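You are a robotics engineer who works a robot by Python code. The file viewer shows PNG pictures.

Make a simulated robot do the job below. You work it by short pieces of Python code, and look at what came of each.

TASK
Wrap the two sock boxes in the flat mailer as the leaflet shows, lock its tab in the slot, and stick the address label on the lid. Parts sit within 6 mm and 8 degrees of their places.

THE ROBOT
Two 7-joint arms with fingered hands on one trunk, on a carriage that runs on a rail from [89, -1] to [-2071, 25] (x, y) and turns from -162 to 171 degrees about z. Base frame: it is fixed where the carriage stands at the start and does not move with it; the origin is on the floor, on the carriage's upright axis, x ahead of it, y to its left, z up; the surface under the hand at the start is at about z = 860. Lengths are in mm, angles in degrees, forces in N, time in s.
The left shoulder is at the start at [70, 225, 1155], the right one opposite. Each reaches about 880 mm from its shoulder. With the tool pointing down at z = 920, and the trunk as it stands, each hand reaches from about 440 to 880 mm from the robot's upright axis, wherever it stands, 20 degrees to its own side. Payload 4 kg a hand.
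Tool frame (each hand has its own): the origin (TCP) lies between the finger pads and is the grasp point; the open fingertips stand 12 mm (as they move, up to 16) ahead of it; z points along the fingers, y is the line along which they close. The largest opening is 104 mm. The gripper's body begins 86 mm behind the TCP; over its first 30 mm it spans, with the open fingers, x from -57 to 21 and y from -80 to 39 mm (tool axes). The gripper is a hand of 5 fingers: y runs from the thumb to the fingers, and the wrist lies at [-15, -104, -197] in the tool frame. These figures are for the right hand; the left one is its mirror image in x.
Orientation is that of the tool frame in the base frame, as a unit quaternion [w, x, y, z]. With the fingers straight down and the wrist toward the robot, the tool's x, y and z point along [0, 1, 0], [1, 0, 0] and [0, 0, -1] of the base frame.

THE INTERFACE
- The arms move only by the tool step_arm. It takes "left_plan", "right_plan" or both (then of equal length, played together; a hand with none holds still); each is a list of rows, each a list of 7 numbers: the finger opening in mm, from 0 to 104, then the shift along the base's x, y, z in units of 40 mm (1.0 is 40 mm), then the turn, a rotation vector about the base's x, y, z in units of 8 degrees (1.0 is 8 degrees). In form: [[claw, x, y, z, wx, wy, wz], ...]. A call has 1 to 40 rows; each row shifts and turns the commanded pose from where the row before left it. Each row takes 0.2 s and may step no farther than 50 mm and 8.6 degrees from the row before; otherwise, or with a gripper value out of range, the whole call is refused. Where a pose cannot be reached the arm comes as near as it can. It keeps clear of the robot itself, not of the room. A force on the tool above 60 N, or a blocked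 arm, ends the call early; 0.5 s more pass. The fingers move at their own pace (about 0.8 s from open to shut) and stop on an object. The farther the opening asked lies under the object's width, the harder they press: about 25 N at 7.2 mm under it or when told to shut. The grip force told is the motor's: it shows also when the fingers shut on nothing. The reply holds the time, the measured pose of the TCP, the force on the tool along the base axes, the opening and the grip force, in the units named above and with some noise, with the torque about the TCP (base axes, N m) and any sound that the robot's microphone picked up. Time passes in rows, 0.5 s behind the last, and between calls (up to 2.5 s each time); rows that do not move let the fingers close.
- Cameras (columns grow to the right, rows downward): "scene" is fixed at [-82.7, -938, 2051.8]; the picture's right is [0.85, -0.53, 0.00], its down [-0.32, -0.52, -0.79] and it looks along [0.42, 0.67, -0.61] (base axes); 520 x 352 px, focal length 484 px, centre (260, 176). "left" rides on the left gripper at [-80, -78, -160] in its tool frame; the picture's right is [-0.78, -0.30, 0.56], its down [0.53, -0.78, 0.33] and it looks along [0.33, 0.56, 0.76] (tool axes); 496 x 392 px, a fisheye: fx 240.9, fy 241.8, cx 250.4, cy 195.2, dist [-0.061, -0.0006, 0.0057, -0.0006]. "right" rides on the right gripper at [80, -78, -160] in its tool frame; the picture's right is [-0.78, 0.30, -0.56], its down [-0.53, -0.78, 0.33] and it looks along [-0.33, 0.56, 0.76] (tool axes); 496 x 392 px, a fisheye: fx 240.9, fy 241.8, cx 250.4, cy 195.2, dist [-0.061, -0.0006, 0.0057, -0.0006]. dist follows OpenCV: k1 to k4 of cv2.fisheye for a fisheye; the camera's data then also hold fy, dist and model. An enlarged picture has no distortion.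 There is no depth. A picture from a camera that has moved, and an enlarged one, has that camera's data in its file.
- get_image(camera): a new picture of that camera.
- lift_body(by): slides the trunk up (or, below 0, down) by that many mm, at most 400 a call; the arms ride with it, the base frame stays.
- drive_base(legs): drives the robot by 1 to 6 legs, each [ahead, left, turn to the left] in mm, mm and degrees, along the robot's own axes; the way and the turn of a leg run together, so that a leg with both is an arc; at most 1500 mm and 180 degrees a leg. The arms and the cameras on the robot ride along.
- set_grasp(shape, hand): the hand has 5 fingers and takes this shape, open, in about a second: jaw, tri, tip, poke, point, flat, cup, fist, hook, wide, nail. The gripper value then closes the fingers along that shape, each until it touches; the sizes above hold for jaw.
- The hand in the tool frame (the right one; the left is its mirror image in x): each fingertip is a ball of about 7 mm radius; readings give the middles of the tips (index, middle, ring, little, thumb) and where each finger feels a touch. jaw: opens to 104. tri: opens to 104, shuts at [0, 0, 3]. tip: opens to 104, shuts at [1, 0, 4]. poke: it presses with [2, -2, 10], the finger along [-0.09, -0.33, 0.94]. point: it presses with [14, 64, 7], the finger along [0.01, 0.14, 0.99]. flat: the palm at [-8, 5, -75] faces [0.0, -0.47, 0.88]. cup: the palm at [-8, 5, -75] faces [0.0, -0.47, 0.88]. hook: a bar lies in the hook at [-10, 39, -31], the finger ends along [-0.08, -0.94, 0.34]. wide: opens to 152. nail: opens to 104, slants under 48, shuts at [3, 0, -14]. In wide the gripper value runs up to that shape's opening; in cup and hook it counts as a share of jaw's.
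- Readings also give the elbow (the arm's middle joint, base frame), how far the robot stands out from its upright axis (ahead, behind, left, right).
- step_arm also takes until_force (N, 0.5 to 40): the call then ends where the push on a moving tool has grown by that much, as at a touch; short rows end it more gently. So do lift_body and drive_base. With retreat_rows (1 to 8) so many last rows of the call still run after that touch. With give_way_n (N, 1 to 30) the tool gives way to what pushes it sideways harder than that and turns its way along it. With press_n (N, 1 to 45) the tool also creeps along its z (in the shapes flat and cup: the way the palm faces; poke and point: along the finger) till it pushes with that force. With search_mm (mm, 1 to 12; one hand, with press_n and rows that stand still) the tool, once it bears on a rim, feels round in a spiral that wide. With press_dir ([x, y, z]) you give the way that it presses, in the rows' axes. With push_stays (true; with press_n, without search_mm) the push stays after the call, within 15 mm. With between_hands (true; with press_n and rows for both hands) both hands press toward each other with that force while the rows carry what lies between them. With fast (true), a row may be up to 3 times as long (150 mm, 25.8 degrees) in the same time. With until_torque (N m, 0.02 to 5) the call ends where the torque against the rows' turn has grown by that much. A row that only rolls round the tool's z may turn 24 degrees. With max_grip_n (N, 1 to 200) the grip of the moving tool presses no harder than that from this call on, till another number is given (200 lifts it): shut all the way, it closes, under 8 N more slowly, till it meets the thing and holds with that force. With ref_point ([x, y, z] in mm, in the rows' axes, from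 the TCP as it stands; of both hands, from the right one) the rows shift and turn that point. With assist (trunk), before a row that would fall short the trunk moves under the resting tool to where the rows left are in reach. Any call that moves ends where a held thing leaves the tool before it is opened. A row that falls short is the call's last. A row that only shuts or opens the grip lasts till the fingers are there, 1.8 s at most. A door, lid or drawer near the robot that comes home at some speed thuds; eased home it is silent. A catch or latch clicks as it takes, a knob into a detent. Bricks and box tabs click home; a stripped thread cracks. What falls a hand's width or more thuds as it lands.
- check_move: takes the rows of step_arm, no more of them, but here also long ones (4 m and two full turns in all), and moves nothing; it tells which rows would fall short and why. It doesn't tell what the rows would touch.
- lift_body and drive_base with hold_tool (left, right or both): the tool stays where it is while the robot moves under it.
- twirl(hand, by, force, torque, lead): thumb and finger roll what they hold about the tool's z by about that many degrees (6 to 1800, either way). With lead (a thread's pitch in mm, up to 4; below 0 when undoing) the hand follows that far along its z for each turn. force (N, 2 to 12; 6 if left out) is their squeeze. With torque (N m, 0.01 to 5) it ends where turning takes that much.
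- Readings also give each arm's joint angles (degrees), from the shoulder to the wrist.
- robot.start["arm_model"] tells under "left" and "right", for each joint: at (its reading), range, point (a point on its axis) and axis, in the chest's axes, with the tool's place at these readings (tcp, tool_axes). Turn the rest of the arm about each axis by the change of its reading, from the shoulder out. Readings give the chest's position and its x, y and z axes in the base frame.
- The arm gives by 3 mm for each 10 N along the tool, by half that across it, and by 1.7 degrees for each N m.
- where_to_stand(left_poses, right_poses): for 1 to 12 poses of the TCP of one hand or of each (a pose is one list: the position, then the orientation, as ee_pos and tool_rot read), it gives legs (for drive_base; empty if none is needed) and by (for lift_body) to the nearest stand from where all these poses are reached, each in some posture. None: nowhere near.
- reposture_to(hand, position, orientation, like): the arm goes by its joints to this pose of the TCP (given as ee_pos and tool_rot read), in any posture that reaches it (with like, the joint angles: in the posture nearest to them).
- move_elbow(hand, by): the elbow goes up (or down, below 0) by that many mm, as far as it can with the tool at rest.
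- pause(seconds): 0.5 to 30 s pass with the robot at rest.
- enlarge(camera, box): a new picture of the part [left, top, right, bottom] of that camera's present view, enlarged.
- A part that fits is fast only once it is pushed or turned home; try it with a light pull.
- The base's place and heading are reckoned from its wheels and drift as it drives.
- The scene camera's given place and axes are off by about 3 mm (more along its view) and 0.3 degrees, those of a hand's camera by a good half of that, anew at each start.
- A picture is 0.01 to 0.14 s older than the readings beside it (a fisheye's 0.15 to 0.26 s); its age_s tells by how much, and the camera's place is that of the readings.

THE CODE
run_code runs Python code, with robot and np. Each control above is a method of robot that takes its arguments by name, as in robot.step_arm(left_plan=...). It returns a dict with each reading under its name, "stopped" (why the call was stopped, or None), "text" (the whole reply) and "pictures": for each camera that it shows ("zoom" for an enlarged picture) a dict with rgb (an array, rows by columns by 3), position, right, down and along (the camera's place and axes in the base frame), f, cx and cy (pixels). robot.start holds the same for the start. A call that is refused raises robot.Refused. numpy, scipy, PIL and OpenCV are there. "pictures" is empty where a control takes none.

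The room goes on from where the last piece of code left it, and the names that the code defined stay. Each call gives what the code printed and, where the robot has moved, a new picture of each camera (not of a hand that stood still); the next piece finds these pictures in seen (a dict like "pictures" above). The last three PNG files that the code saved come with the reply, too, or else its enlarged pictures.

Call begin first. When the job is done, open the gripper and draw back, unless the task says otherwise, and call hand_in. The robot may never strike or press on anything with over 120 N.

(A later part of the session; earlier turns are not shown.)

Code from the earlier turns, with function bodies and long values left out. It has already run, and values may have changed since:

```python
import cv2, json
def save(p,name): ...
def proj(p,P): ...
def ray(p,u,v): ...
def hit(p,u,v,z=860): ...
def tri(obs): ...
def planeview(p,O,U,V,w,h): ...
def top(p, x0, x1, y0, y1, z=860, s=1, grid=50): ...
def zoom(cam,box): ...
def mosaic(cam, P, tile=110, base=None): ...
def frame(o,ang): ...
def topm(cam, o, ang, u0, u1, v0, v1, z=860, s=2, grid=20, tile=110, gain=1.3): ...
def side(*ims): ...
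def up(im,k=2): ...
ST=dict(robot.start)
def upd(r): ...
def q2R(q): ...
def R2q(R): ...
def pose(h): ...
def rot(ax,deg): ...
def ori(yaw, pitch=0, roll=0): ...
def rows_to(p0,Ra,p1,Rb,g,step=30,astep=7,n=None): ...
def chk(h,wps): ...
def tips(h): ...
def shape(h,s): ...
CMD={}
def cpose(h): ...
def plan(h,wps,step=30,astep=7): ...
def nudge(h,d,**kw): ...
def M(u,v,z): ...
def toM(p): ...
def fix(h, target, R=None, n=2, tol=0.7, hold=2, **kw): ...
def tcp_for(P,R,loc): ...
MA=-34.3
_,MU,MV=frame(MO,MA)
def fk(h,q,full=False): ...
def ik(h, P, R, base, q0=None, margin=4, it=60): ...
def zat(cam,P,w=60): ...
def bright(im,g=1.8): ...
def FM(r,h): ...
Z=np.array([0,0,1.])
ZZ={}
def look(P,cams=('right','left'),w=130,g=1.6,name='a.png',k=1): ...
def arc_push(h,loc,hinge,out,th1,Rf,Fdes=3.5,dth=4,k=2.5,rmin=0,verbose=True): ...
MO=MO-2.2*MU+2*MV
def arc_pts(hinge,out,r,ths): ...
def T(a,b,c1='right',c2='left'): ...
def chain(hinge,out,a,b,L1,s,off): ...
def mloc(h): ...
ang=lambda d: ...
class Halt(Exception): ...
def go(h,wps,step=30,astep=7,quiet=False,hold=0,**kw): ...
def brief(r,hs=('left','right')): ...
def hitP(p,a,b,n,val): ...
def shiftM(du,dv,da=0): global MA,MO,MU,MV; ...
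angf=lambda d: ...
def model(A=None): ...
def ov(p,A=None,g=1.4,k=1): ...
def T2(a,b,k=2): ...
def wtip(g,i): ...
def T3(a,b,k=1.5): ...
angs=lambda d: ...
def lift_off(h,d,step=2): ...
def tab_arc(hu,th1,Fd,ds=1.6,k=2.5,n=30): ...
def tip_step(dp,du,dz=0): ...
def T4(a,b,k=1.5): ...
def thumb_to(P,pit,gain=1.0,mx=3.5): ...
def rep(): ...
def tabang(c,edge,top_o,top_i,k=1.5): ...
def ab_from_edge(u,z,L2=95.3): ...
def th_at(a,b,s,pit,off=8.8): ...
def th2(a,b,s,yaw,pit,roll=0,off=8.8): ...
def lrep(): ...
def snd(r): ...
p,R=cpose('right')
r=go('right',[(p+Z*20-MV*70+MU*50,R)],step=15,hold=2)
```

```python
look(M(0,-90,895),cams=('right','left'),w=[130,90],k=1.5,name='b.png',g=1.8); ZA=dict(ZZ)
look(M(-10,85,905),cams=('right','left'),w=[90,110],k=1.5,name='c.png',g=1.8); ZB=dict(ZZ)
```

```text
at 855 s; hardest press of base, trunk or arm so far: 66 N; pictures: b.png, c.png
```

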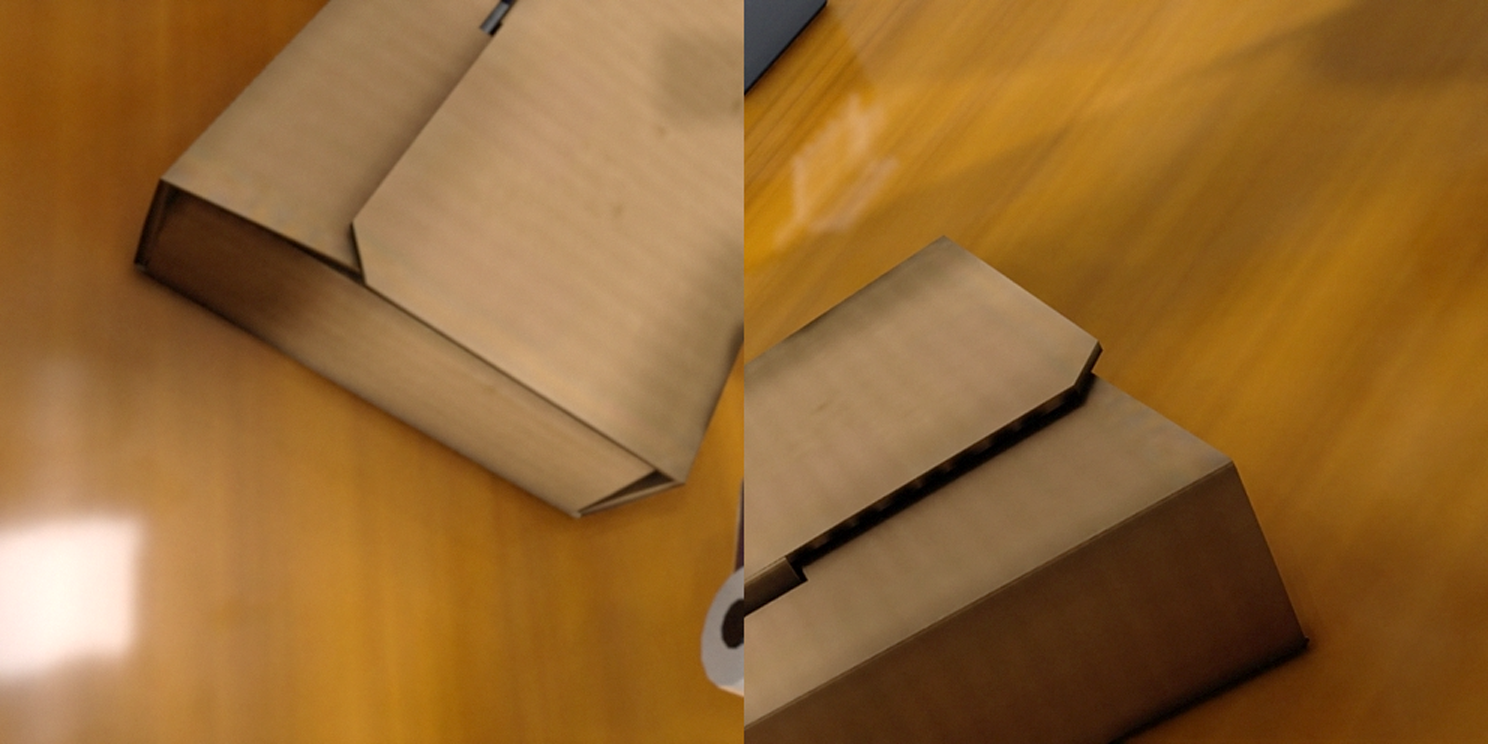

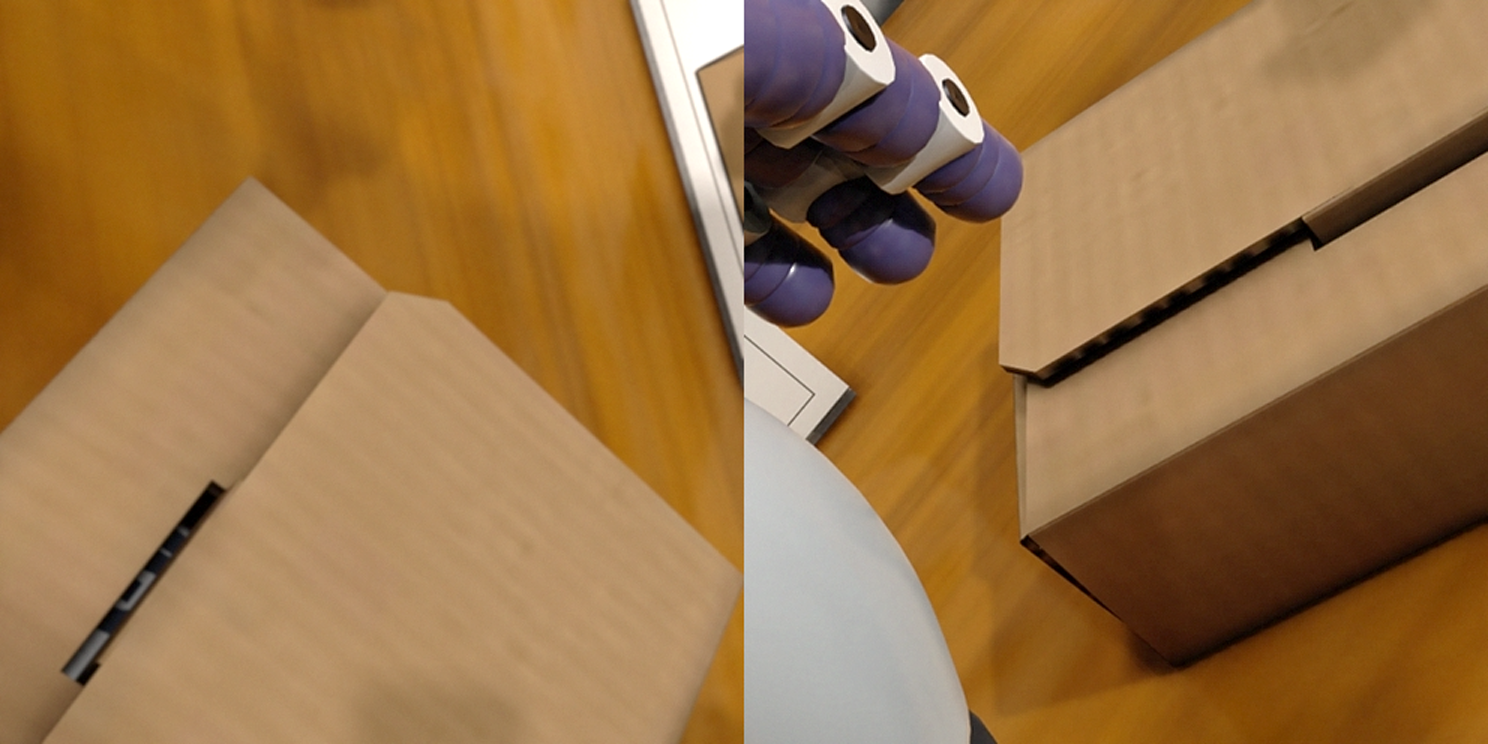

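```python
ZZ.update(ZA)
for n,a,b in [('front top near',(162,180),(1231,461)),('front bot near',(134,266),(1308,645)),('lid edge near',(354,222),(1074,386)),('lid chamf near',(368,283),(1098,343)),('back top near',(684,483),(944,236)),('slot nearF',(480,27),(807,579))]:
    X,e=T4(a,b); print(n,X.round(1),e)
c=ZZ['right']
print('back bot near',toM(hit(c,580/1.5,517/1.5,860)).round(1))
for z in (905,908,911): print('endwall top',z,toM(hit(c,657/1.5,470/1.5,z)).round(1),toM(hit(c,180/1.5,197/1.5,z)).round(1))
print('endwall bottom',toM(hit(c,574/1.5,512/1.5,861)).round(1),toM(hit(c,146/1.5,272/1.5,861)).round(1))
ZZ.update(ZB)
for n,a,b in [('front top far',(251,177),(1027,537)),('lid edge far',(388,292),(1038,373)),('lid chamf far',(447,302),(1000,364)),('slot farF',(212,481),(1314,250))]:
    X,e=T4(a,b); print(n,X.round(1),e)
print('front bot far',toM(hit(ZZ['left'],(1175-744)/1.5,666/1.5,860)).round(1))
print('back top far',toM(hit(ZZ['right'],741/1.5,573/1.5,917.5)).round(1))
```

```text
front top near [-65.9 -99.2 912.6] [0.2 0.2]
front bot near [-66.3 -99.6 858.9] [0.3 0.3]
lid edge near [-31.1 -90.4 920.9] [0.2 0.2]
lid chamf near [ -21.7 -100.4  920.3] [0.3 0.3]
back top near [  64.1 -103.9  915.9] [0.7 0.7]
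slot nearF [-33.7 -25.2 916.3] [0.2 0.2]
back bot near [  62.3 -104.1  860. ]
endwall top 905 [ 61.1 -99.4 905. ] [-62.4 -97.6 905. ]
endwall top 908 [  59.9 -100.5  908. ] [-62.  -98.8 908. ]
endwall top 911 [  58.8 -101.7  911. ] [ -61.6 -100.   911. ]
endwall bottom [  59.8 -103.9  861. ] [ -63.3 -100.4  861. ]
front top far [-59.5 103.6 913.8] [0.2 0.2]
lid edge far [-25.8  91.5 922.3] [0.3 0.3]
lid chamf far [-15.3 101.1 922.2] [0.3 0.3]
slot farF [-31.9  27.3 916.2] [0. 0.]
front bot far [-58.7 103.7 860. ]
back top far [ 68.9  99.6 917.5]
at 855 s; hardest press of base, trunk or arm so far: 66 N; pictures: none, as the robot has not moved
```

```python
shiftM(1.6,-0.3,-1.7); print(MO,MA)
wps=[(M(-110,130,1010),ori(MA-10,20)),(M(-70,200,1010),ori(MA-25,10))]
chk('left',wps)
r=go('left',wps,step=20,astep=5,hold=2)
look(M(0,100,890),cams=('left',),w=[130],k=1.8,name='b.png',g=1.8)
```

```text
[599.6 366.7   0. ] -36.300000000000004
left hand would fall short: row 2, 3, 4 (row 2: the arm is stretched; short by 44.0 mm and 6.0 degrees; no clear posture reaches the last pose from here; with assist the robot looks for a place from which the rows are in reach)
left fingertips at the last pose, as now bent (base frame): [[678.0, 522.0, 1016.0], [693.0, 530.0, 1016.0], [707.0, 537.0, 1020.0], [719.0, 547.0, 1035.0], [636.0, 610.0, 999.0]]
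t 856.2 stopped: None
  left M [-124.4   88.4  999.4] F(uvz) [-0.1  0.6 -0.9] gap 81.8 gf 0.1 q [ 84.  -7. -49.  11. 107. -81. -82.] elb [ 187.  424. 1142.]
  | left hand out of reach, approached as far as the arm can: row 3 (row 3: the arm is stretched; short by 11.0 mm and 1.0 degrees)
Traceback (most recent call last):
  File "code163", line 4, in <module>
    r=go('left',wps,step=20,astep=5,hold=2)
  File "code56", line 14, in go
    if bad: CMD.pop(h,None); raise Halt(str(r['stopped']))
                             ^^^^^^^^^^^^^^^^^^^^^^^^^^^^^
Halt: None
at 856 s; hardest press of base, trunk or arm so far: 66 N; pictures: scene, left
```

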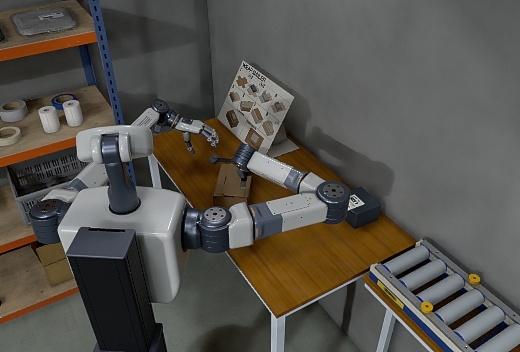

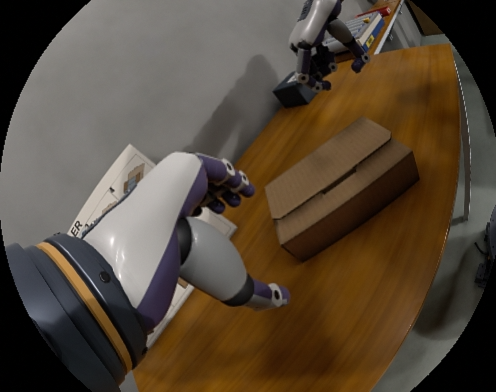

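```python
def chk(h,wps,must=True):
    rows,g=plan(h,wps,60,12)
    t=robot.check_move(**{h+'_plan':rows[:40]})['text']; print(t.split('\n')[0])
    if must and 'short' in t: raise Halt('would fall short')
look(M(0,101,900),cams=('left',),w=[90],k=1.5,name='a.png',g=1.8)
wps=[(M(-200,20,1030),ori(MA+20,20))]
chk('left',wps)
r=go('left',wps,step=20,astep=5,hold=1)
for P,yaw,pit in [(M(40,170,1010),90,-10),(M(40,190,1000),90,0),(M(0,130,1000),130,-10),(M(20,60,1000),180,0)]:
    try: chk('right',[(P,ori(MA+yaw,pit))])
    except Halt: pass
```

```text
every row is in reach
t 858.3 stopped: None
  left M [-201.8   18.2 1028.8] F(uvz) [ 0.5 -0.4  0. ] gap 81.8 gf 0.1 q [ 68.  28. -53.  85.  90. -60. -25.] elb [   2.  504. 1059.]
every row is in reach
every row is in reach
every row is in reach
every row is in reach
at 858 s; hardest press of base, trunk or arm so far: 66 N; pictures: scene, left, a.png
```

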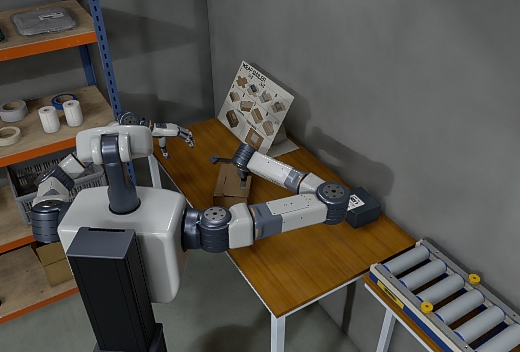

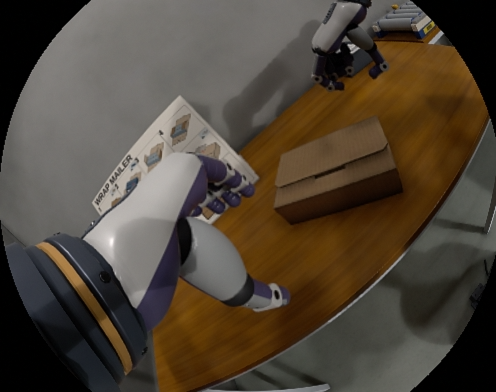

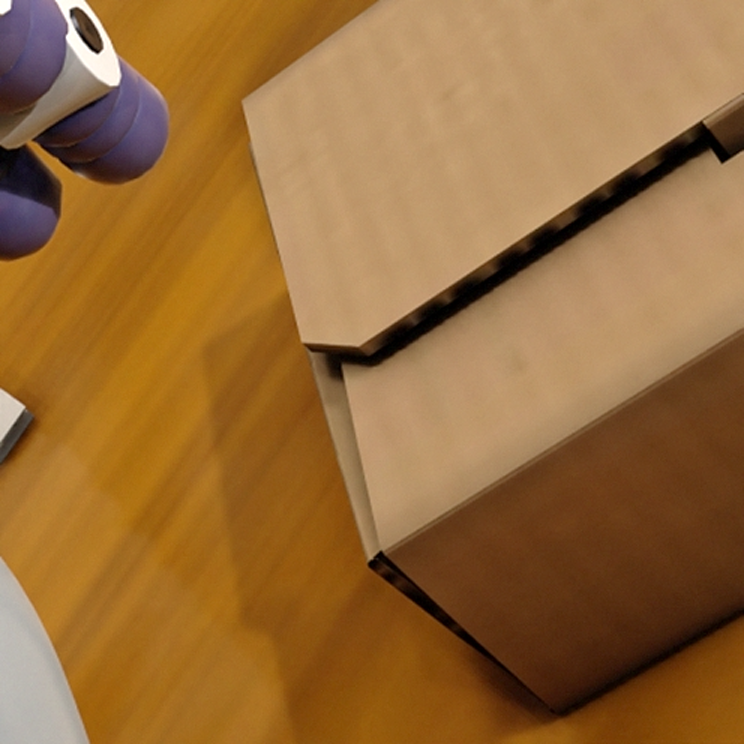

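```python
c=ZZ['left']
for n,px,z in [('panel corner',(383,552),913.5),('panel edge',(342,364),917),('wall top front',(368,563),910),('wall top mid',(309,352),910),('wall top back',(250,146),910),('front bottom',(556,714),860)]:
    print(n,toM(hit(c,px[0]/1.5,px[1]/1.5,z)).round(1))
wps=[(M(40,0,1010),ori(MA+90,0)),(M(60,175,1010),ori(MA+85,-10))]
chk('right',wps)
# leaflet: bottom edge x=800,y>=465, leaning back
print(wps[-1][0])
```

```text
panel corner [-60.5 101.7 913.5]
panel edge [-21.4  97.2 917. ]
wall top front [-57.3 106.1 910. ]
wall top mid [ -4.9 105.4 910. ]
wall top back [ 63.8 104.8 910. ]
front bottom [-60.6 102.2 860. ]
every row is in reach
[ 751.5  472.2 1010. ]
at 858 s; hardest press of base, trunk or arm so far: 66 N; pictures: scene
```

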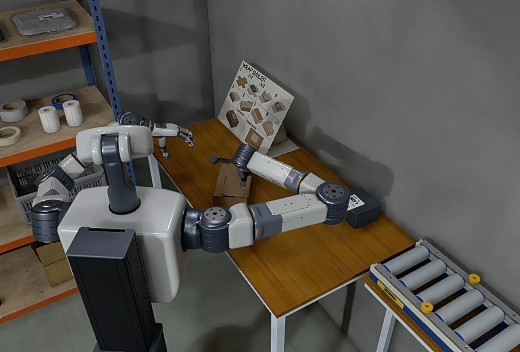

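```python
am=robot.start['arm_model']['right']
print([ (j['at'],j['range']) for j in am['joints']] if 'joints' in am else am)
wps=[(np.array([680,120,1020.]),ori(30,10)),(np.array([790,60,1020.]),ori(0,20))]
chk('right',wps)
r=go('right',wps,step=25,astep=6,hold=2)
look(np.array([870,8,925.]),cams=('right','scene'),w=[150,50],k=1.5,name='b.png',g=1.3)
```

```text
{'at': [70.97, 10.87, -33.37, 93.16, 28.93, -115.17, 37.41], 'range': [[-66.0, 170.0], [-23.0, 147.0], [-147.0, 147.0], [2.0, 144.0], [-164.0, 164.0], [-115.0, 115.0], [-172.0, 172.0]], 'point': [[70.0, -155.0, 0.0], [70.0, -225.0, 0.0], [164.7, -244.2, -32.7], [393.0, -278.3, -93.7], [444.6, -225.2, -20.2], [513.9, -105.5, 147.8], [547.0, -105.6, 103.9]], 'axis': [[0.0, -1.0, 0.0], [-0.326, 0.0, -0.9454], [0.9284, -0.1886, -0.3202], [0.0305, -0.8201, 0.5714], [0.3185, 0.5498, 0.7722], [0.4849, -0.7944, 0.3656], [0.6017, -0.0003, -0.7987]], 'slides': [False, False, False, False, False, False, False], 'tcp': [618.3, -90.6, -49.5], 'tool_axes': [[0.0004, 1.0, -0.0001], [1.0, -0.0004, -0.0001], [-0.0001, -0.0001, -1.0]]}
every row is in reach
t 861.3 stopped: None
  right M [ 332.4 -134.5 1020.3] F(uvz) [ 0.6 -0.2 -0.6] gap 43.7 gf 0.0 q [ 79.  92. -76. 125.  35. -89.  87.] elb [ 585. -274. 1158.]
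at 861 s; hardest press of base, trunk or arm so far: 66 N; pictures: scene, right, b.png
```

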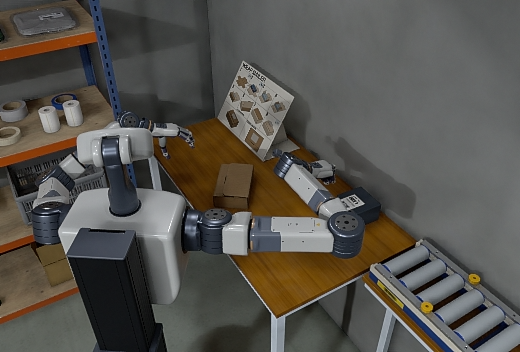

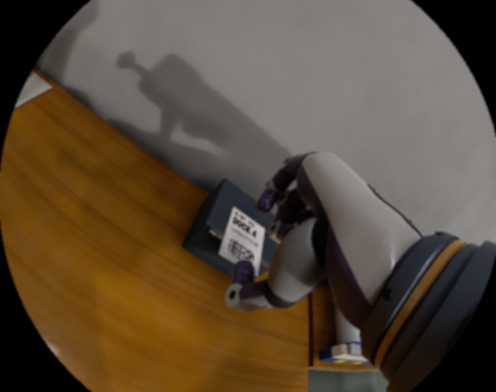

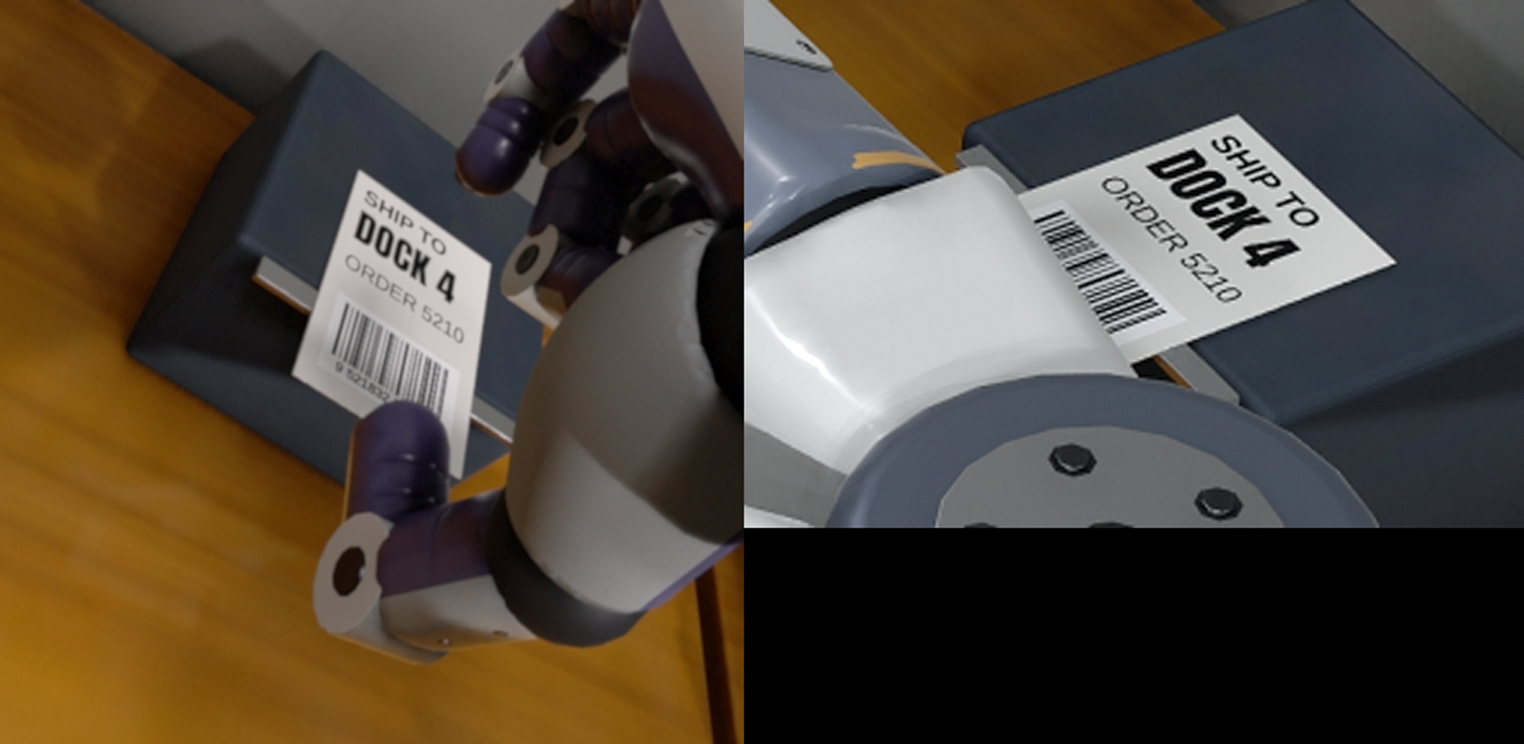

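```python
a=zoom('scene',[222,105,272,160]); 
b=zoom('left',[190,130,270,210])
save(up(bright(side(a,b),1.3),1.5),'c.png')
c=ZZ['right']
for n,px in [('far left',(359,170)),('far right',(492,265)),('near left',(292,375)),('near right',(462,478))]:
    print(n,hit(c,px[0]/1.5,px[1]/1.5,931).round(1))
print(tri([(ZZ['right'],359/1.5,170/1.5),(ZZ['scene'],(1239-744)/1.5,114/1.5)]))
print(tri([(ZZ['right'],492/1.5,265/1.5),(ZZ['scene'],(1396-744)/1.5,263/1.5)]))
LV1=ZZ['right']
```

```text
far left [923.   31.8 931. ]
far right [918.5 -30.  931. ]
near left [831.   38.7 931. ]
near right [827.7 -23.1 931. ]
(array([923.1,  31.5, 930.1]), [np.float64(0.6), np.float64(0.6)])
(array([917.2, -29.4, 931.4]), [np.float64(0.5), np.float64(0.5)])
at 861 s; hardest press of base, trunk or arm so far: 66 N; pictures: c.png
```

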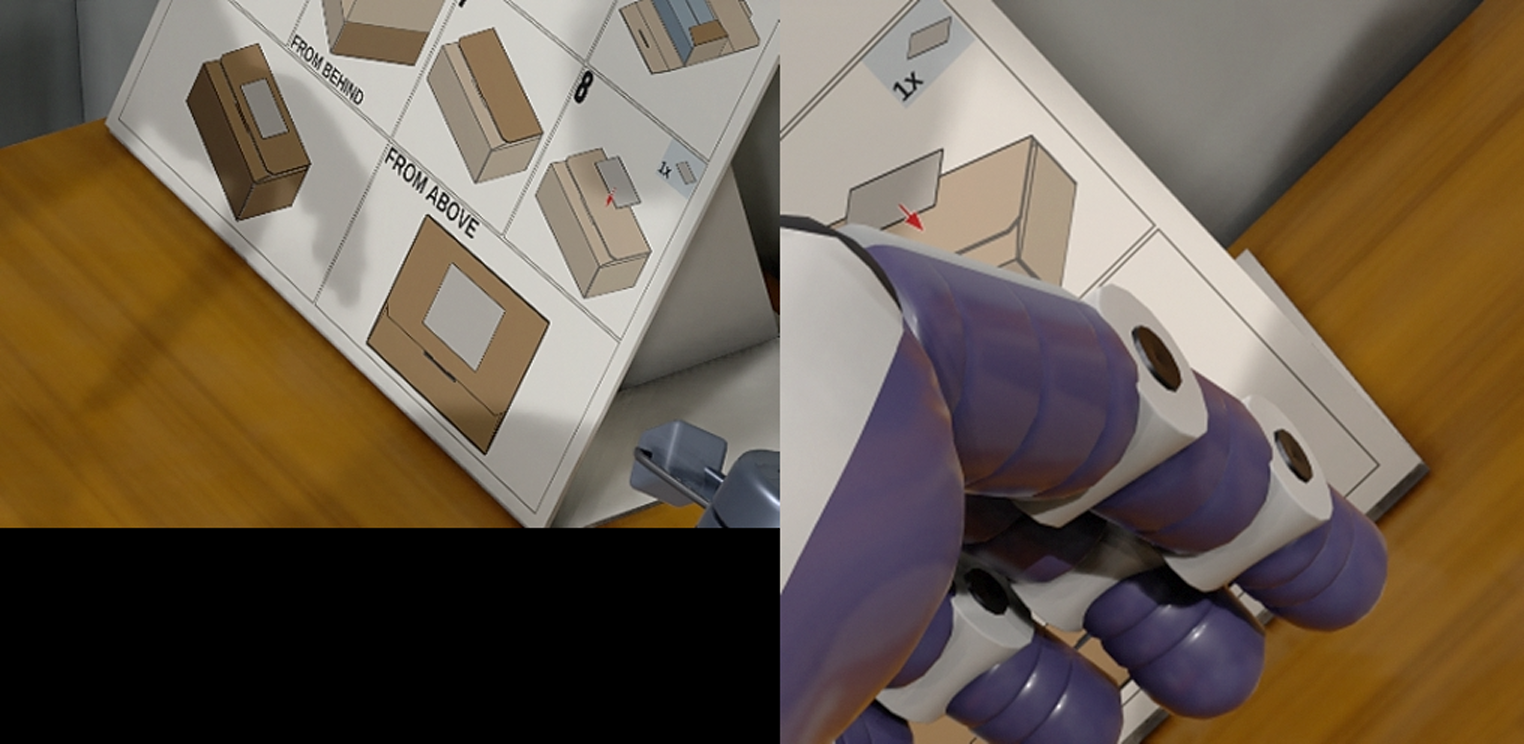

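```python
Hh=cv2.getPerspectiveTransform(np.float32([(429,213),(549,323),(487,455),(367,343)]),np.float32([(0,0),(202,0),(202,129.5),(0,129.5)]))
print(cv2.perspectiveTransform(np.float32([[(454,263),(504,309),(474,371),(423,321),(386,305),(493,414)]]),Hh).round(1))
for n,px,z in [('bar front L',(252,277),929),('bar back L',(262,256),929),('bar front R',(510,440),929),('disp bottom',(128,352),860),('disp top front',(237,245),929)]:
    print(n,hit(LV1,px[0]/1.5,px[1]/1.5,z).round(1))
for hd in (-10,0,10,20,30):
    base=(81.5,-2,hd,1170)
    print('heading',hd)
    for n,h,P,R,q0 in [('pick','right',(842,8,931),ori(-4,62),[40,40,-40,90,40,-40,0]),('place','right',M(17,-33,955),ori(MA+90,62),[40,40,-40,90,40,-40,0]),('pin','left',M(-5,38,925),ori(MA+10,20),[55,20,-50,70,90,-60,-40])]:
        q,e,pts=ik(h,P,R,base,q0); print('  ',n,q.round(),round(e,1),'elbow',pts[3].round(),'wrist',pts[5].round())
```

```text
[[[ 57.6  18.8]
  [141.8  18.8]
  [140.9  80.5]
  [ 53.5  78.6]
  [  1.   91.2]
  [186.6  97.8]]]
bar front L [856.8  57.6 929. ]
bar back L [866.   56.5 929. ]
bar front R [851.5 -42.9 929. ]
disp bottom [864.6  65.1 860. ]
disp top front [864.8  65.1 929. ]
heading -10
   pick [ 39. -19. -37.  52. -91. -35.  97.] 0.0 elbow [ 341. -152.  933.] wrist [618.   9. 931.]
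   place [ 38. -19. -72.  70. -62. -11.  91.] 0.3 elbow [ 329. -143.  925.] wrist [474. 141. 956.]
   pin [ 56. 105. -81. 110. 138. -12. -53.] 0.0 elbow [ 192.  545. 1211.] wrist [ 476.  487. 1075.]
heading 0
   pick [ 29. -19. -16.  66. -99. -26.  87.] 0.1 elbow [ 324. -114.  899.] wrist [618.   9. 931.]
   place [ 24. -17. -52.  79.  -5.  -8.  15.] 0.0 elbow [ 295. -115.  882.] wrist [474. 141. 955.]
   pin [ 15.  88. -30. 106. 104. -21. -24.] 0.0 elbow [ 174.  562. 1152.] wrist [ 476.  487. 1075.]
heading 10
   pick [ 23. -18.  -2.  78. -98. -20.  78.] 0.0 elbow [315. -83. 881.] wrist [618.   9. 931.]
   place [ 21. -10. -44.  88. -10. -12.  17.] 0.0 elbow [ 305. -116.  864.] wrist [474. 141. 955.]
   pin [ 35.  64. -35. 100.  86. -41. -19.] 0.0 elbow [ 162.  546. 1048.] wrist [ 476.  487. 1075.]
heading 20
   pick [ 19. -14.   6.  88. -87. -19.  67.] 0.1 elbow [316. -73. 864.] wrist [618.   9. 931.]
   place [ 16.  -4. -36.  97. -14. -15.  19.] 0.2 elbow [ 315. -117.  850.] wrist [474. 141. 955.]
   pin [ 47.  47. -43.  92.  81. -48. -22.] 0.0 elbow [ 163.  522. 1016.] wrist [ 476.  487. 1075.]
heading 30
   pick [ 13.  -5.  11.  97. -75. -24.  62.] 0.1 elbow [326. -90. 845.] wrist [618.   9. 932.]
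   place [ 11.   1. -28. 106. -17. -17.  22.] 0.2 elbow [ 325. -118.  840.] wrist [474. 141. 955.]
   pin [ 55.  32. -48.  82.  80. -51. -27.] 0.0 elbow [ 163.  497. 1009.] wrist [ 476.  487. 1075.]
at 861 s; hardest press of base, trunk or arm so far: 66 N; pictures: none, as the robot has not moved
```

```python
for hd in (0,10,20,30):
    base=(81.5,-2,hd,1170)
    print('heading',hd)
    for q0 in ([60,60,-80,90,40,-60,40],[50,40,-70,80,20,-50,40]):
      for n,h,P,R in [('pick','right',(842,8,931),ori(-4,62)),('place','right',M(17,-33,955),ori(MA+90,62))]:
        q,e,pts=ik(h,P,R,base,q0); print('  ',n,q.round(),round(e,1),'elbow',pts[3].round(),'wrist',pts[5].round())
```

```text
heading 0
   pick [ 56.   7. -78.  66. -47. -64. 103.] 0.0 elbow [ 436. -250.  985.] wrist [618.   9. 931.]
   place [ 41.  -8. -72.  79. -55. -20.  88.] 0.3 elbow [ 375. -162.  922.] wrist [474. 141. 955.]
   pick [ 47.   4. -62.  66. -59. -56.  96.] 0.0 elbow [ 407. -232.  945.] wrist [618.   9. 931.]
   place [ 33. -11. -62.  79. -46. -13.  67.] 0.0 elbow [ 337. -143.  897.] wrist [474. 141. 955.]
heading 10
   pick [ 54.  21. -76.  78. -45. -70. 101.] 0.1 elbow [ 468. -270.  982.] wrist [618.   8. 931.]
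   place [ 43.   4. -72.  88. -52. -29.  90.] 0.2 elbow [ 424. -174.  926.] wrist [474. 141. 955.]
   pick [ 43.  17. -58.  78. -55. -61.  93.] 0.2 elbow [ 433. -253.  936.] wrist [618.   9. 931.]
   place [ 33.  -1. -60.  88. -47. -21.  72.] 0.0 elbow [ 377. -158.  891.] wrist [474. 141. 955.]
heading 20
   pick [ 51.  35. -74.  88. -43. -77. 102.] 0.1 elbow [ 499. -283.  992.] wrist [618.   9. 931.]
   place [ 43.  16. -72.  97. -50. -38.  91.] 0.0 elbow [ 468. -178.  932.] wrist [474. 141. 955.]
   pick [ 38.  31. -55.  88. -52. -68.  93.] 0.1 elbow [ 462. -272.  941.] wrist [618.   9. 931.]
   place [ 32.  10. -58.  97. -48. -28.  75.] 0.0 elbow [ 417. -167.  890.] wrist [474. 141. 955.]
heading 30
   pick [ 47.  50. -73.  97. -40. -83. 105.] 0.0 elbow [ 530. -288. 1014.] wrist [618.   9. 931.]
   place [ 42.  28. -71. 106. -50. -45.  93.] 0.0 elbow [ 509. -177.  945.] wrist [474. 141. 955.]
   pick [ 32.  45. -52.  97. -48. -75.  96.] 0.0 elbow [ 495. -286.  963.] wrist [618.   9. 931.]
   place [ 30.  22. -55. 106. -49. -35.  79.] 0.2 elbow [ 458. -174.  897.] wrist [474. 141. 955.]
at 861 s; hardest press of base, trunk or arm so far: 66 N; pictures: none, as the robot has not moved
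```

```python
print(ST['chest position'])
r=upd(robot.lift_body(by=85)); CMD.clear(); brief(r)
r=upd(robot.drive_base(legs=[[0,0,-44]])); CMD.clear(); brief(r)
print(r['robot x, y, heading'],r['chest position'],r['left_ee_pos'],r['right_ee_pos'])
```

```text
[83.1, -1.7, 1155.5]
t 862.9 stopped: None
  left M [-201.3   18.8 1111.6] F(uvz) [ 0.5 -0.8  0.4] gap 81.8 gf 0.0 q [ 70.  28. -53.  85.  90. -61. -24.] elb [   2.  510. 1141.]
  right M [ 331.9 -134.4 1104. ] F(uvz) [-0.2  0.2 -1. ] gap 43.7 gf 0.1 q [ 82.  92. -78. 125.  35. -89.  87.] elb [ 584. -271. 1241.]
t 865.5 stopped: None
  left M [ 230.8 -152.6 1115.3] F(uvz) [-0.6 -0.7  0.8] gap 81.8 gf 0.0 q [ 70.  28. -53.  85.  90. -61. -24.] elb [ 380.  423. 1140.]
  right M [ 506.4 -633.1 1105.1] F(uvz) [ 0.1 -0.4 -0.2] gap 43.7 gf 0.1 q [ 82.  92. -78. 125.  35. -89.  86.] elb [ 257. -546. 1240.]
[84.1, -4.8, 9.7] [84.1, -0.3, 1237.8] [695.2, 107.1, 1115.3] [632.9, -443.4, 1105.1]
at 866 s; hardest press of base, trunk or arm so far: 66 N; pictures: scene, right, left
```

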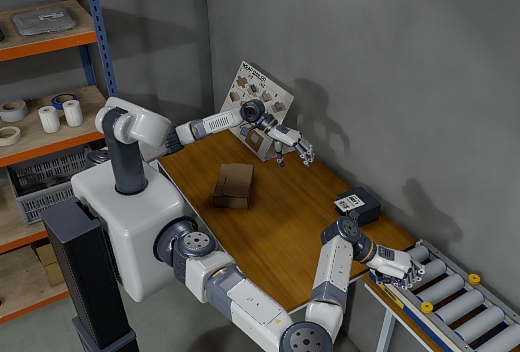

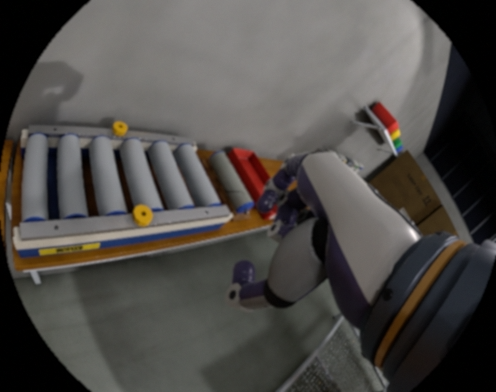

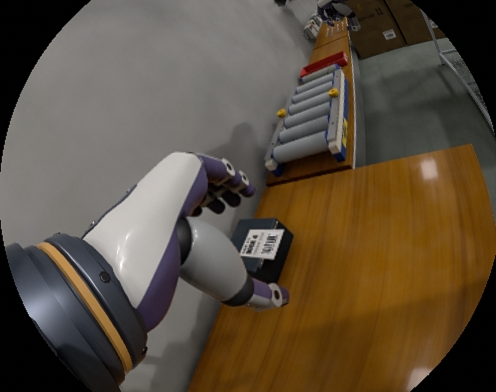

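```python
wps=[(np.array([790,250,1050.]),ori(-45,25))]
chk('left',wps); r=go('left',wps,step=25,astep=6,quiet=True)
shape('right','tri')
wps=[(np.array([740,-220,1090.]),ori(-20,35),30),(np.array([770,-10,1040.]),ori(-4,60),30)]
chk('right',wps); r=go('right',wps,step=25,astep=6,hold=2)
print(r['right_elbow'],r['chest position'],mloc('right'))
r=go('right',[(None,None,0)],hold=4,max_grip_n=6); print(mloc('right'),r.get('right_touch'))
look(pose('right')[0]-np.array([25,0,0]),cams=('right','left'),w=[150,130],k=1.5,name='b.png',g=1.5)
```

```text
every row is in reach
every row is in reach
t 873.1 stopped: None
  right M [ 360.4 -203.5 1040.5] F(uvz) [-0.4  0.8  0.2] gap 30.5 gf 0.1 q [ 70.  30. -98. 101. -29. -90. 103.] elb [ 498. -314. 1132.]
[497.5, -314.5, 1132.0] [83.9, -0.5, 1239.0] [[  8.3  22.2   4.1]
 [ -8.3  21.9   4.1]
 [-25.   -6.8 -55. ]
 [-35.6  -8.3 -60.7]
 [  0.8 -22.8   3.4]]
t 875.7 stopped: None
  right M [ 360.4 -203.9 1040.5] F(uvz) [-0.1 -0.1  0.1] gap 0.0 gf 6.3 q [ 70.  30. -98. 101. -28. -90. 103.] elb [ 495. -312. 1132.]
[[  9.    2.7   3.8]
 [ -8.9   2.    3.5]
 [-23.5  -7.2 -64.4]
 [-35.9  -7.  -68.7]
 [  0.2  -5.2   3.1]] None
at 876 s; hardest press of base, trunk or arm so far: 66 N; pictures: scene, right, left, b.png
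```

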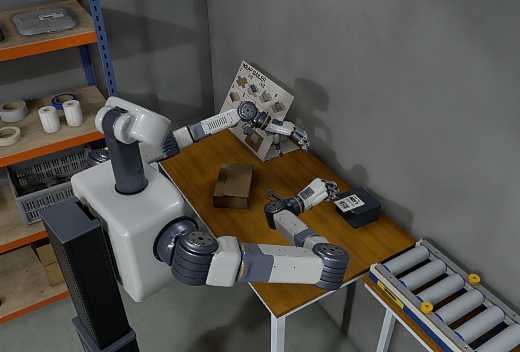

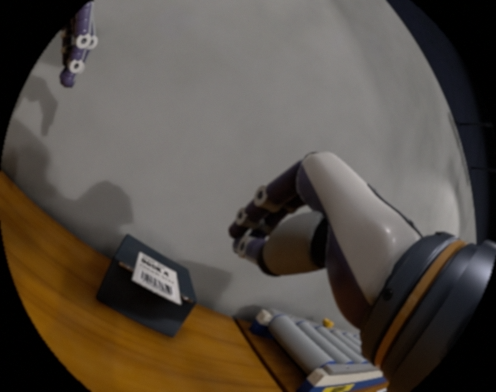

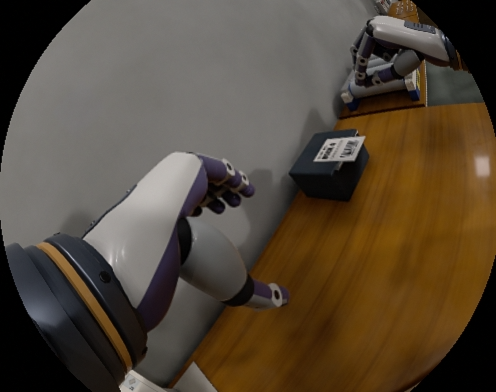

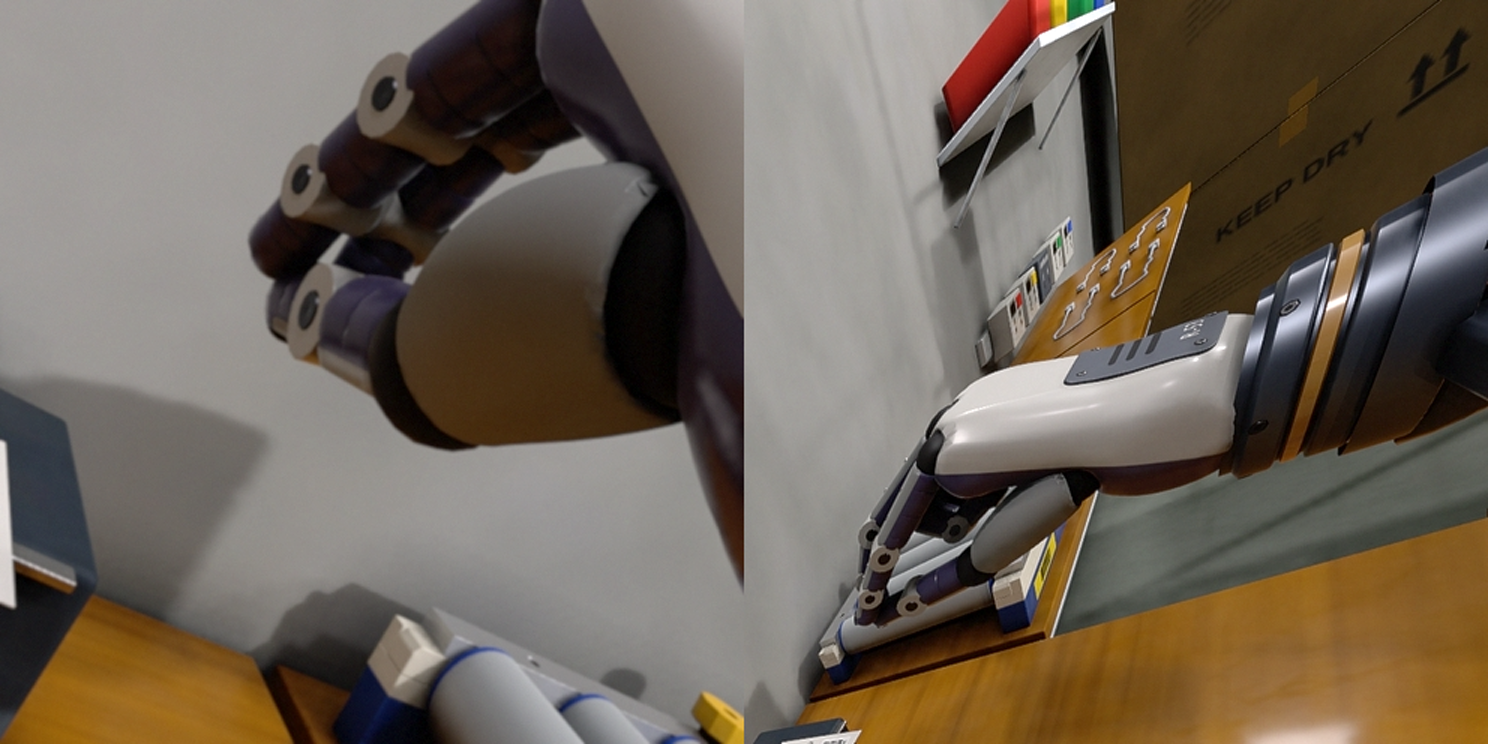

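```python
p,R=pose('right')
def TB(a,b,k=1.5):
    X,e=tri([(ZZ['right'],a[0]/k,a[1]/k),(ZZ['left'],b[0]/k-496,b[1]/k)]); return X.round(1),np.array(e)
for n,a,b in [('thumb IP',(310,310),(910,604)),('index DIP',(302,179),(870,600)),('index PIP',(384,92),(882,560))]:
    X,e=TB(a,b); print(n,(X-p).round(1),(R.T@(X-p)).round(1),e)
print((tips('right')-p).round(1))
r=go('right',[(None,None,24)],hold=3,quiet=True)
look(np.array([865,8,930.]),cams=('right','left'),w=[80,70],k=1.5,name='b.png',g=1.3)
```

```text
thumb IP [-19.3   7.8  -4.1] [  6.5 -13.4 -15.1] [1. 1.]
index DIP [-3.2 15.7 13.4] [ 15.4   9.6 -10.4] [1.9 1.9]
index PIP [-18.4  18.5  33.5] [ 17.   19.4 -33.7] [1.9 1.9]
[[  5.2   8.7   0.4]
 [  3.4  -9.2   0.1]
 [-60.9 -19.3  26. ]
 [-65.3 -31.4  28.4]
 [  0.1   0.2  -6.1]]
at 877 s; hardest press of base, trunk or arm so far: 66 N; pictures: scene, right, b.png
```

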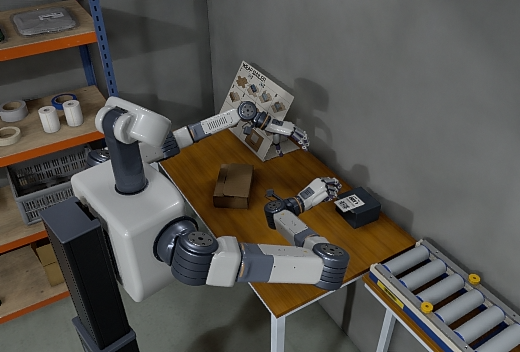

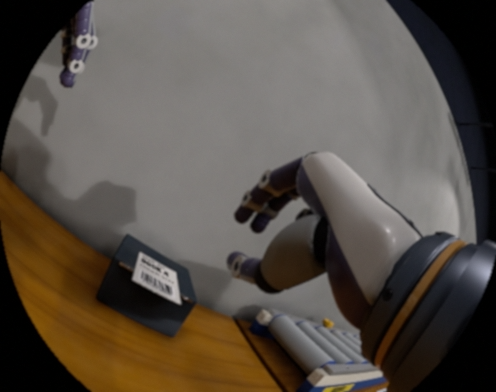

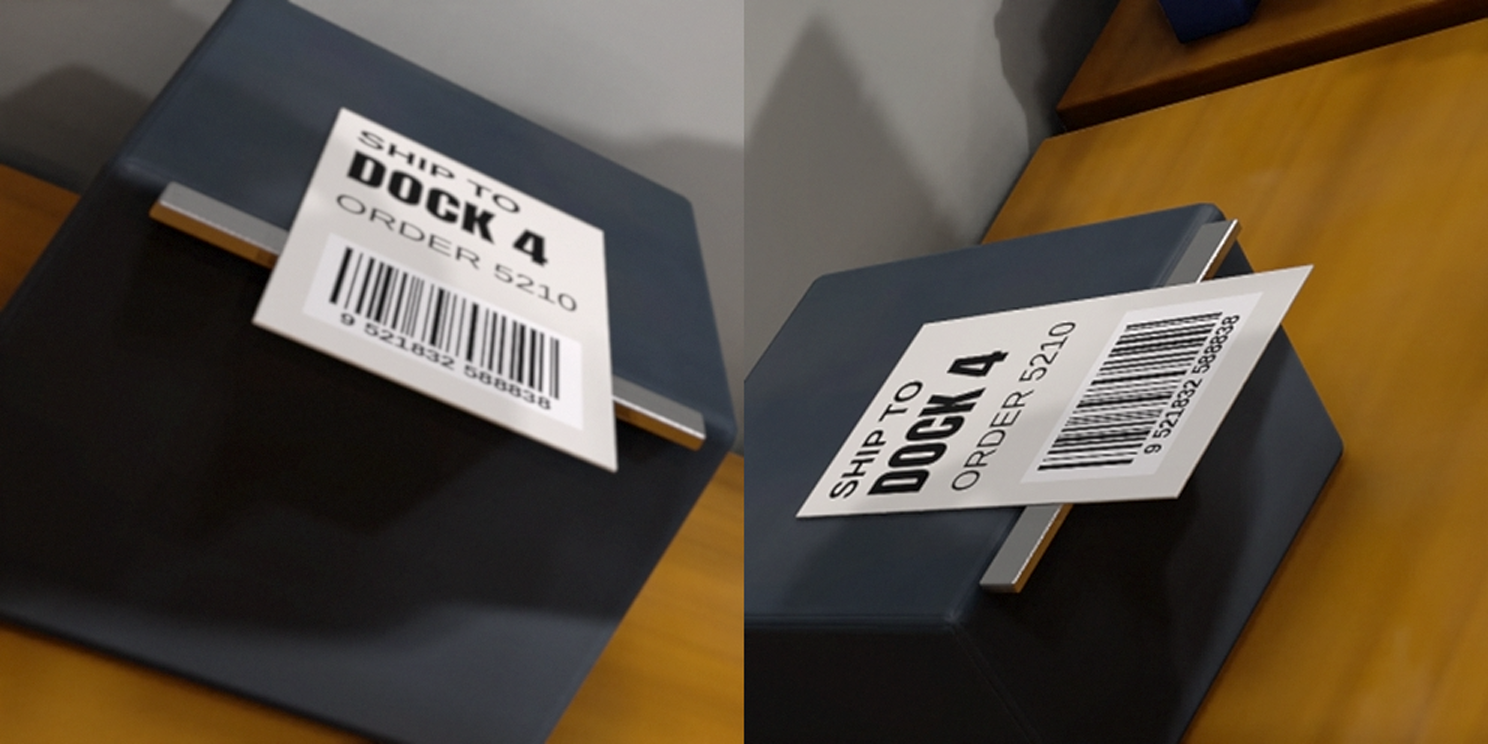

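```python
LC=[]
for n,a,b in [('far L',(342,108),(797,516)),('far R',(602,231),(924,324)),('near L',(253,322),(1177,497)),('near R',(617,470),(1313,265)),('bar FL',(157,202),(1015,585)),('bar FR',(705,438),(1239,221)),('bar BL',(172,182),(981,582))]:
    X,e=TB(a,b); print(n,X,e); LC.append(X)
print(np.linalg.norm(LC[0]-LC[1]),np.linalg.norm(LC[2]-LC[3]),np.linalg.norm(LC[0]-LC[2]),np.linalg.norm(LC[1]-LC[3]))
d=(LC[0]+LC[1]-LC[2]-LC[3])/2; print(np.degrees(np.arctan2(d[1],d[0])),(LC[2]+LC[3])/2)
```

```text
far L [919.   34.8 934.3] [0.7 0.7]
far R [914.9 -25.6 934.4] [0.9 0.9]
near L [829.7  40.7 933.3] [0.9 0.9]
near R [825.6 -20.3 933.6] [1.2 1.2]
bar FL [855.   59.4 932.6] [0.8 0.8]
bar FR [847.8 -41.3 932.7] [1.4 1.4]
bar BL [862.4  58.6 933.1] [0.7 0.7]
60.53907828832547 61.13836765894229 89.500279329173 89.46071763628991
-3.5883175969739978 [827.7  10.2 933.5]
at 877 s; hardest press of base, trunk or arm so far: 66 N; pictures: none, as the robot has not moved
```

```python
LA=-3.7; LD=np.array([np.cos(np.radians(LA)),np.sin(np.radians(LA)),0]); LN=np.array([827.7,10.2,932.5])
Rp=ori(LA,62); pc=np.array([0,0,3.5])
PG=LN+LD*13.5
wps=[(tcp_for(PG-LD*45+Z*40,Rp,pc),Rp,26),(tcp_for(PG-LD*40,Rp,pc),Rp,26)]
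chk('right',wps+[(tcp_for(PG,Rp,pc),Rp,26)])
r=go('right',wps[:1],step=20,quiet=True); print(r['right_elbow'])
r=go('right',wps[1:],step=10,hold=2)
fix('right',wps[1][0],Rp)
print(tips('right').round(1),ST['right_elbow'])
look(np.array([825,10,932.]),cams=('right','left'),w=[120,90],k=1.5,name='b.png',g=1.5)
```

```text
every row is in reach
[492.7, -271.8, 1094.1]
t 880.2 stopped: None
  right M [ 370.  -169.   932.2] F(uvz) [-0.2  0.   0. ] gap 26.7 gf 0.1 q [  61.   20. -102.   78.  -37.  -84.  116.] elb [ 487. -265. 1076.]
[[812.9  19.6 948. ]
 [811.9   2.2 947.4]
 [745.8  -9.7 951.3]
 [738.7 -21.2 953.7]
 [791.9  11.7 912.1]] [490.3, -260.4, 1078.7]
at 882 s; hardest press of base, trunk or arm so far: 66 N; pictures: scene, right, b.png
```

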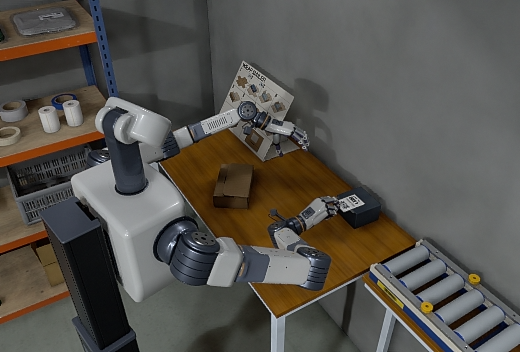

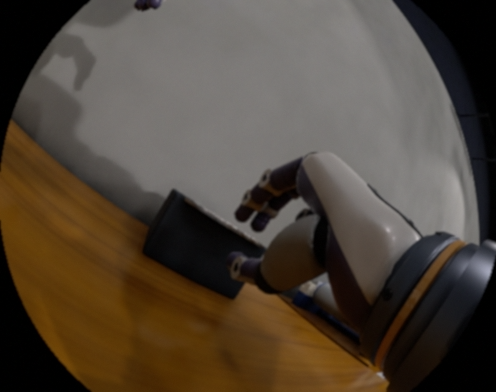

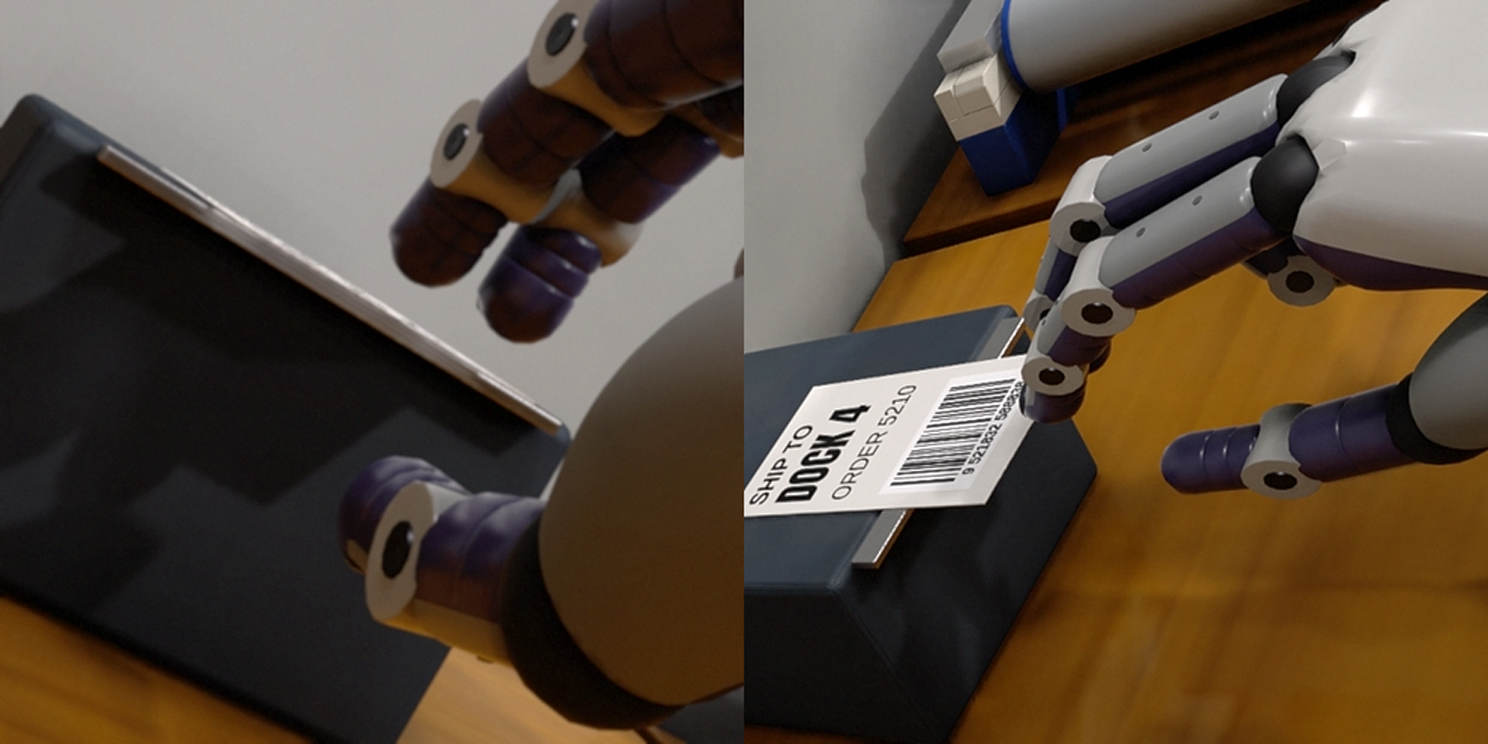

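```python
X,e=TB((210,207),(986,504)); print(X,e, ZZ['right']['position'])
lz=X[2]
PG[2]=lz+0.3
r=go('right',[(tcp_for(PG,Rp,pc),Rp,26)],step=5,hold=2,until_force=3)
fix('right',tcp_for(PG,Rp,pc),Rp)
print(tips('right').round(1))
look(np.array([840,10,932.]),cams=('right','left'),w=[100,70],k=1.5,name='b.png',g=1.7)
```

```text
[825.9  45.8 936. ] [0.6 0.6] [624.7 102.  939.1]
t 883.7 stopped: None
  right M [ 403.6 -145.7  937.7] F(uvz) [ 0.3  0.1 -0.2] gap 26.7 gf 0.1 q [  63.   18. -101.   70.  -36.  -78.  119.] elb [ 496. -247. 1085.]
[[854.6  16.9 953.6]
 [853.4  -0.4 953. ]
 [787.2 -11.7 957.1]
 [780.  -23.1 959.5]
 [833.4   9.3 917.8]]
at 885 s; hardest press of base, trunk or arm so far: 66 N; pictures: scene, right, b.png
```

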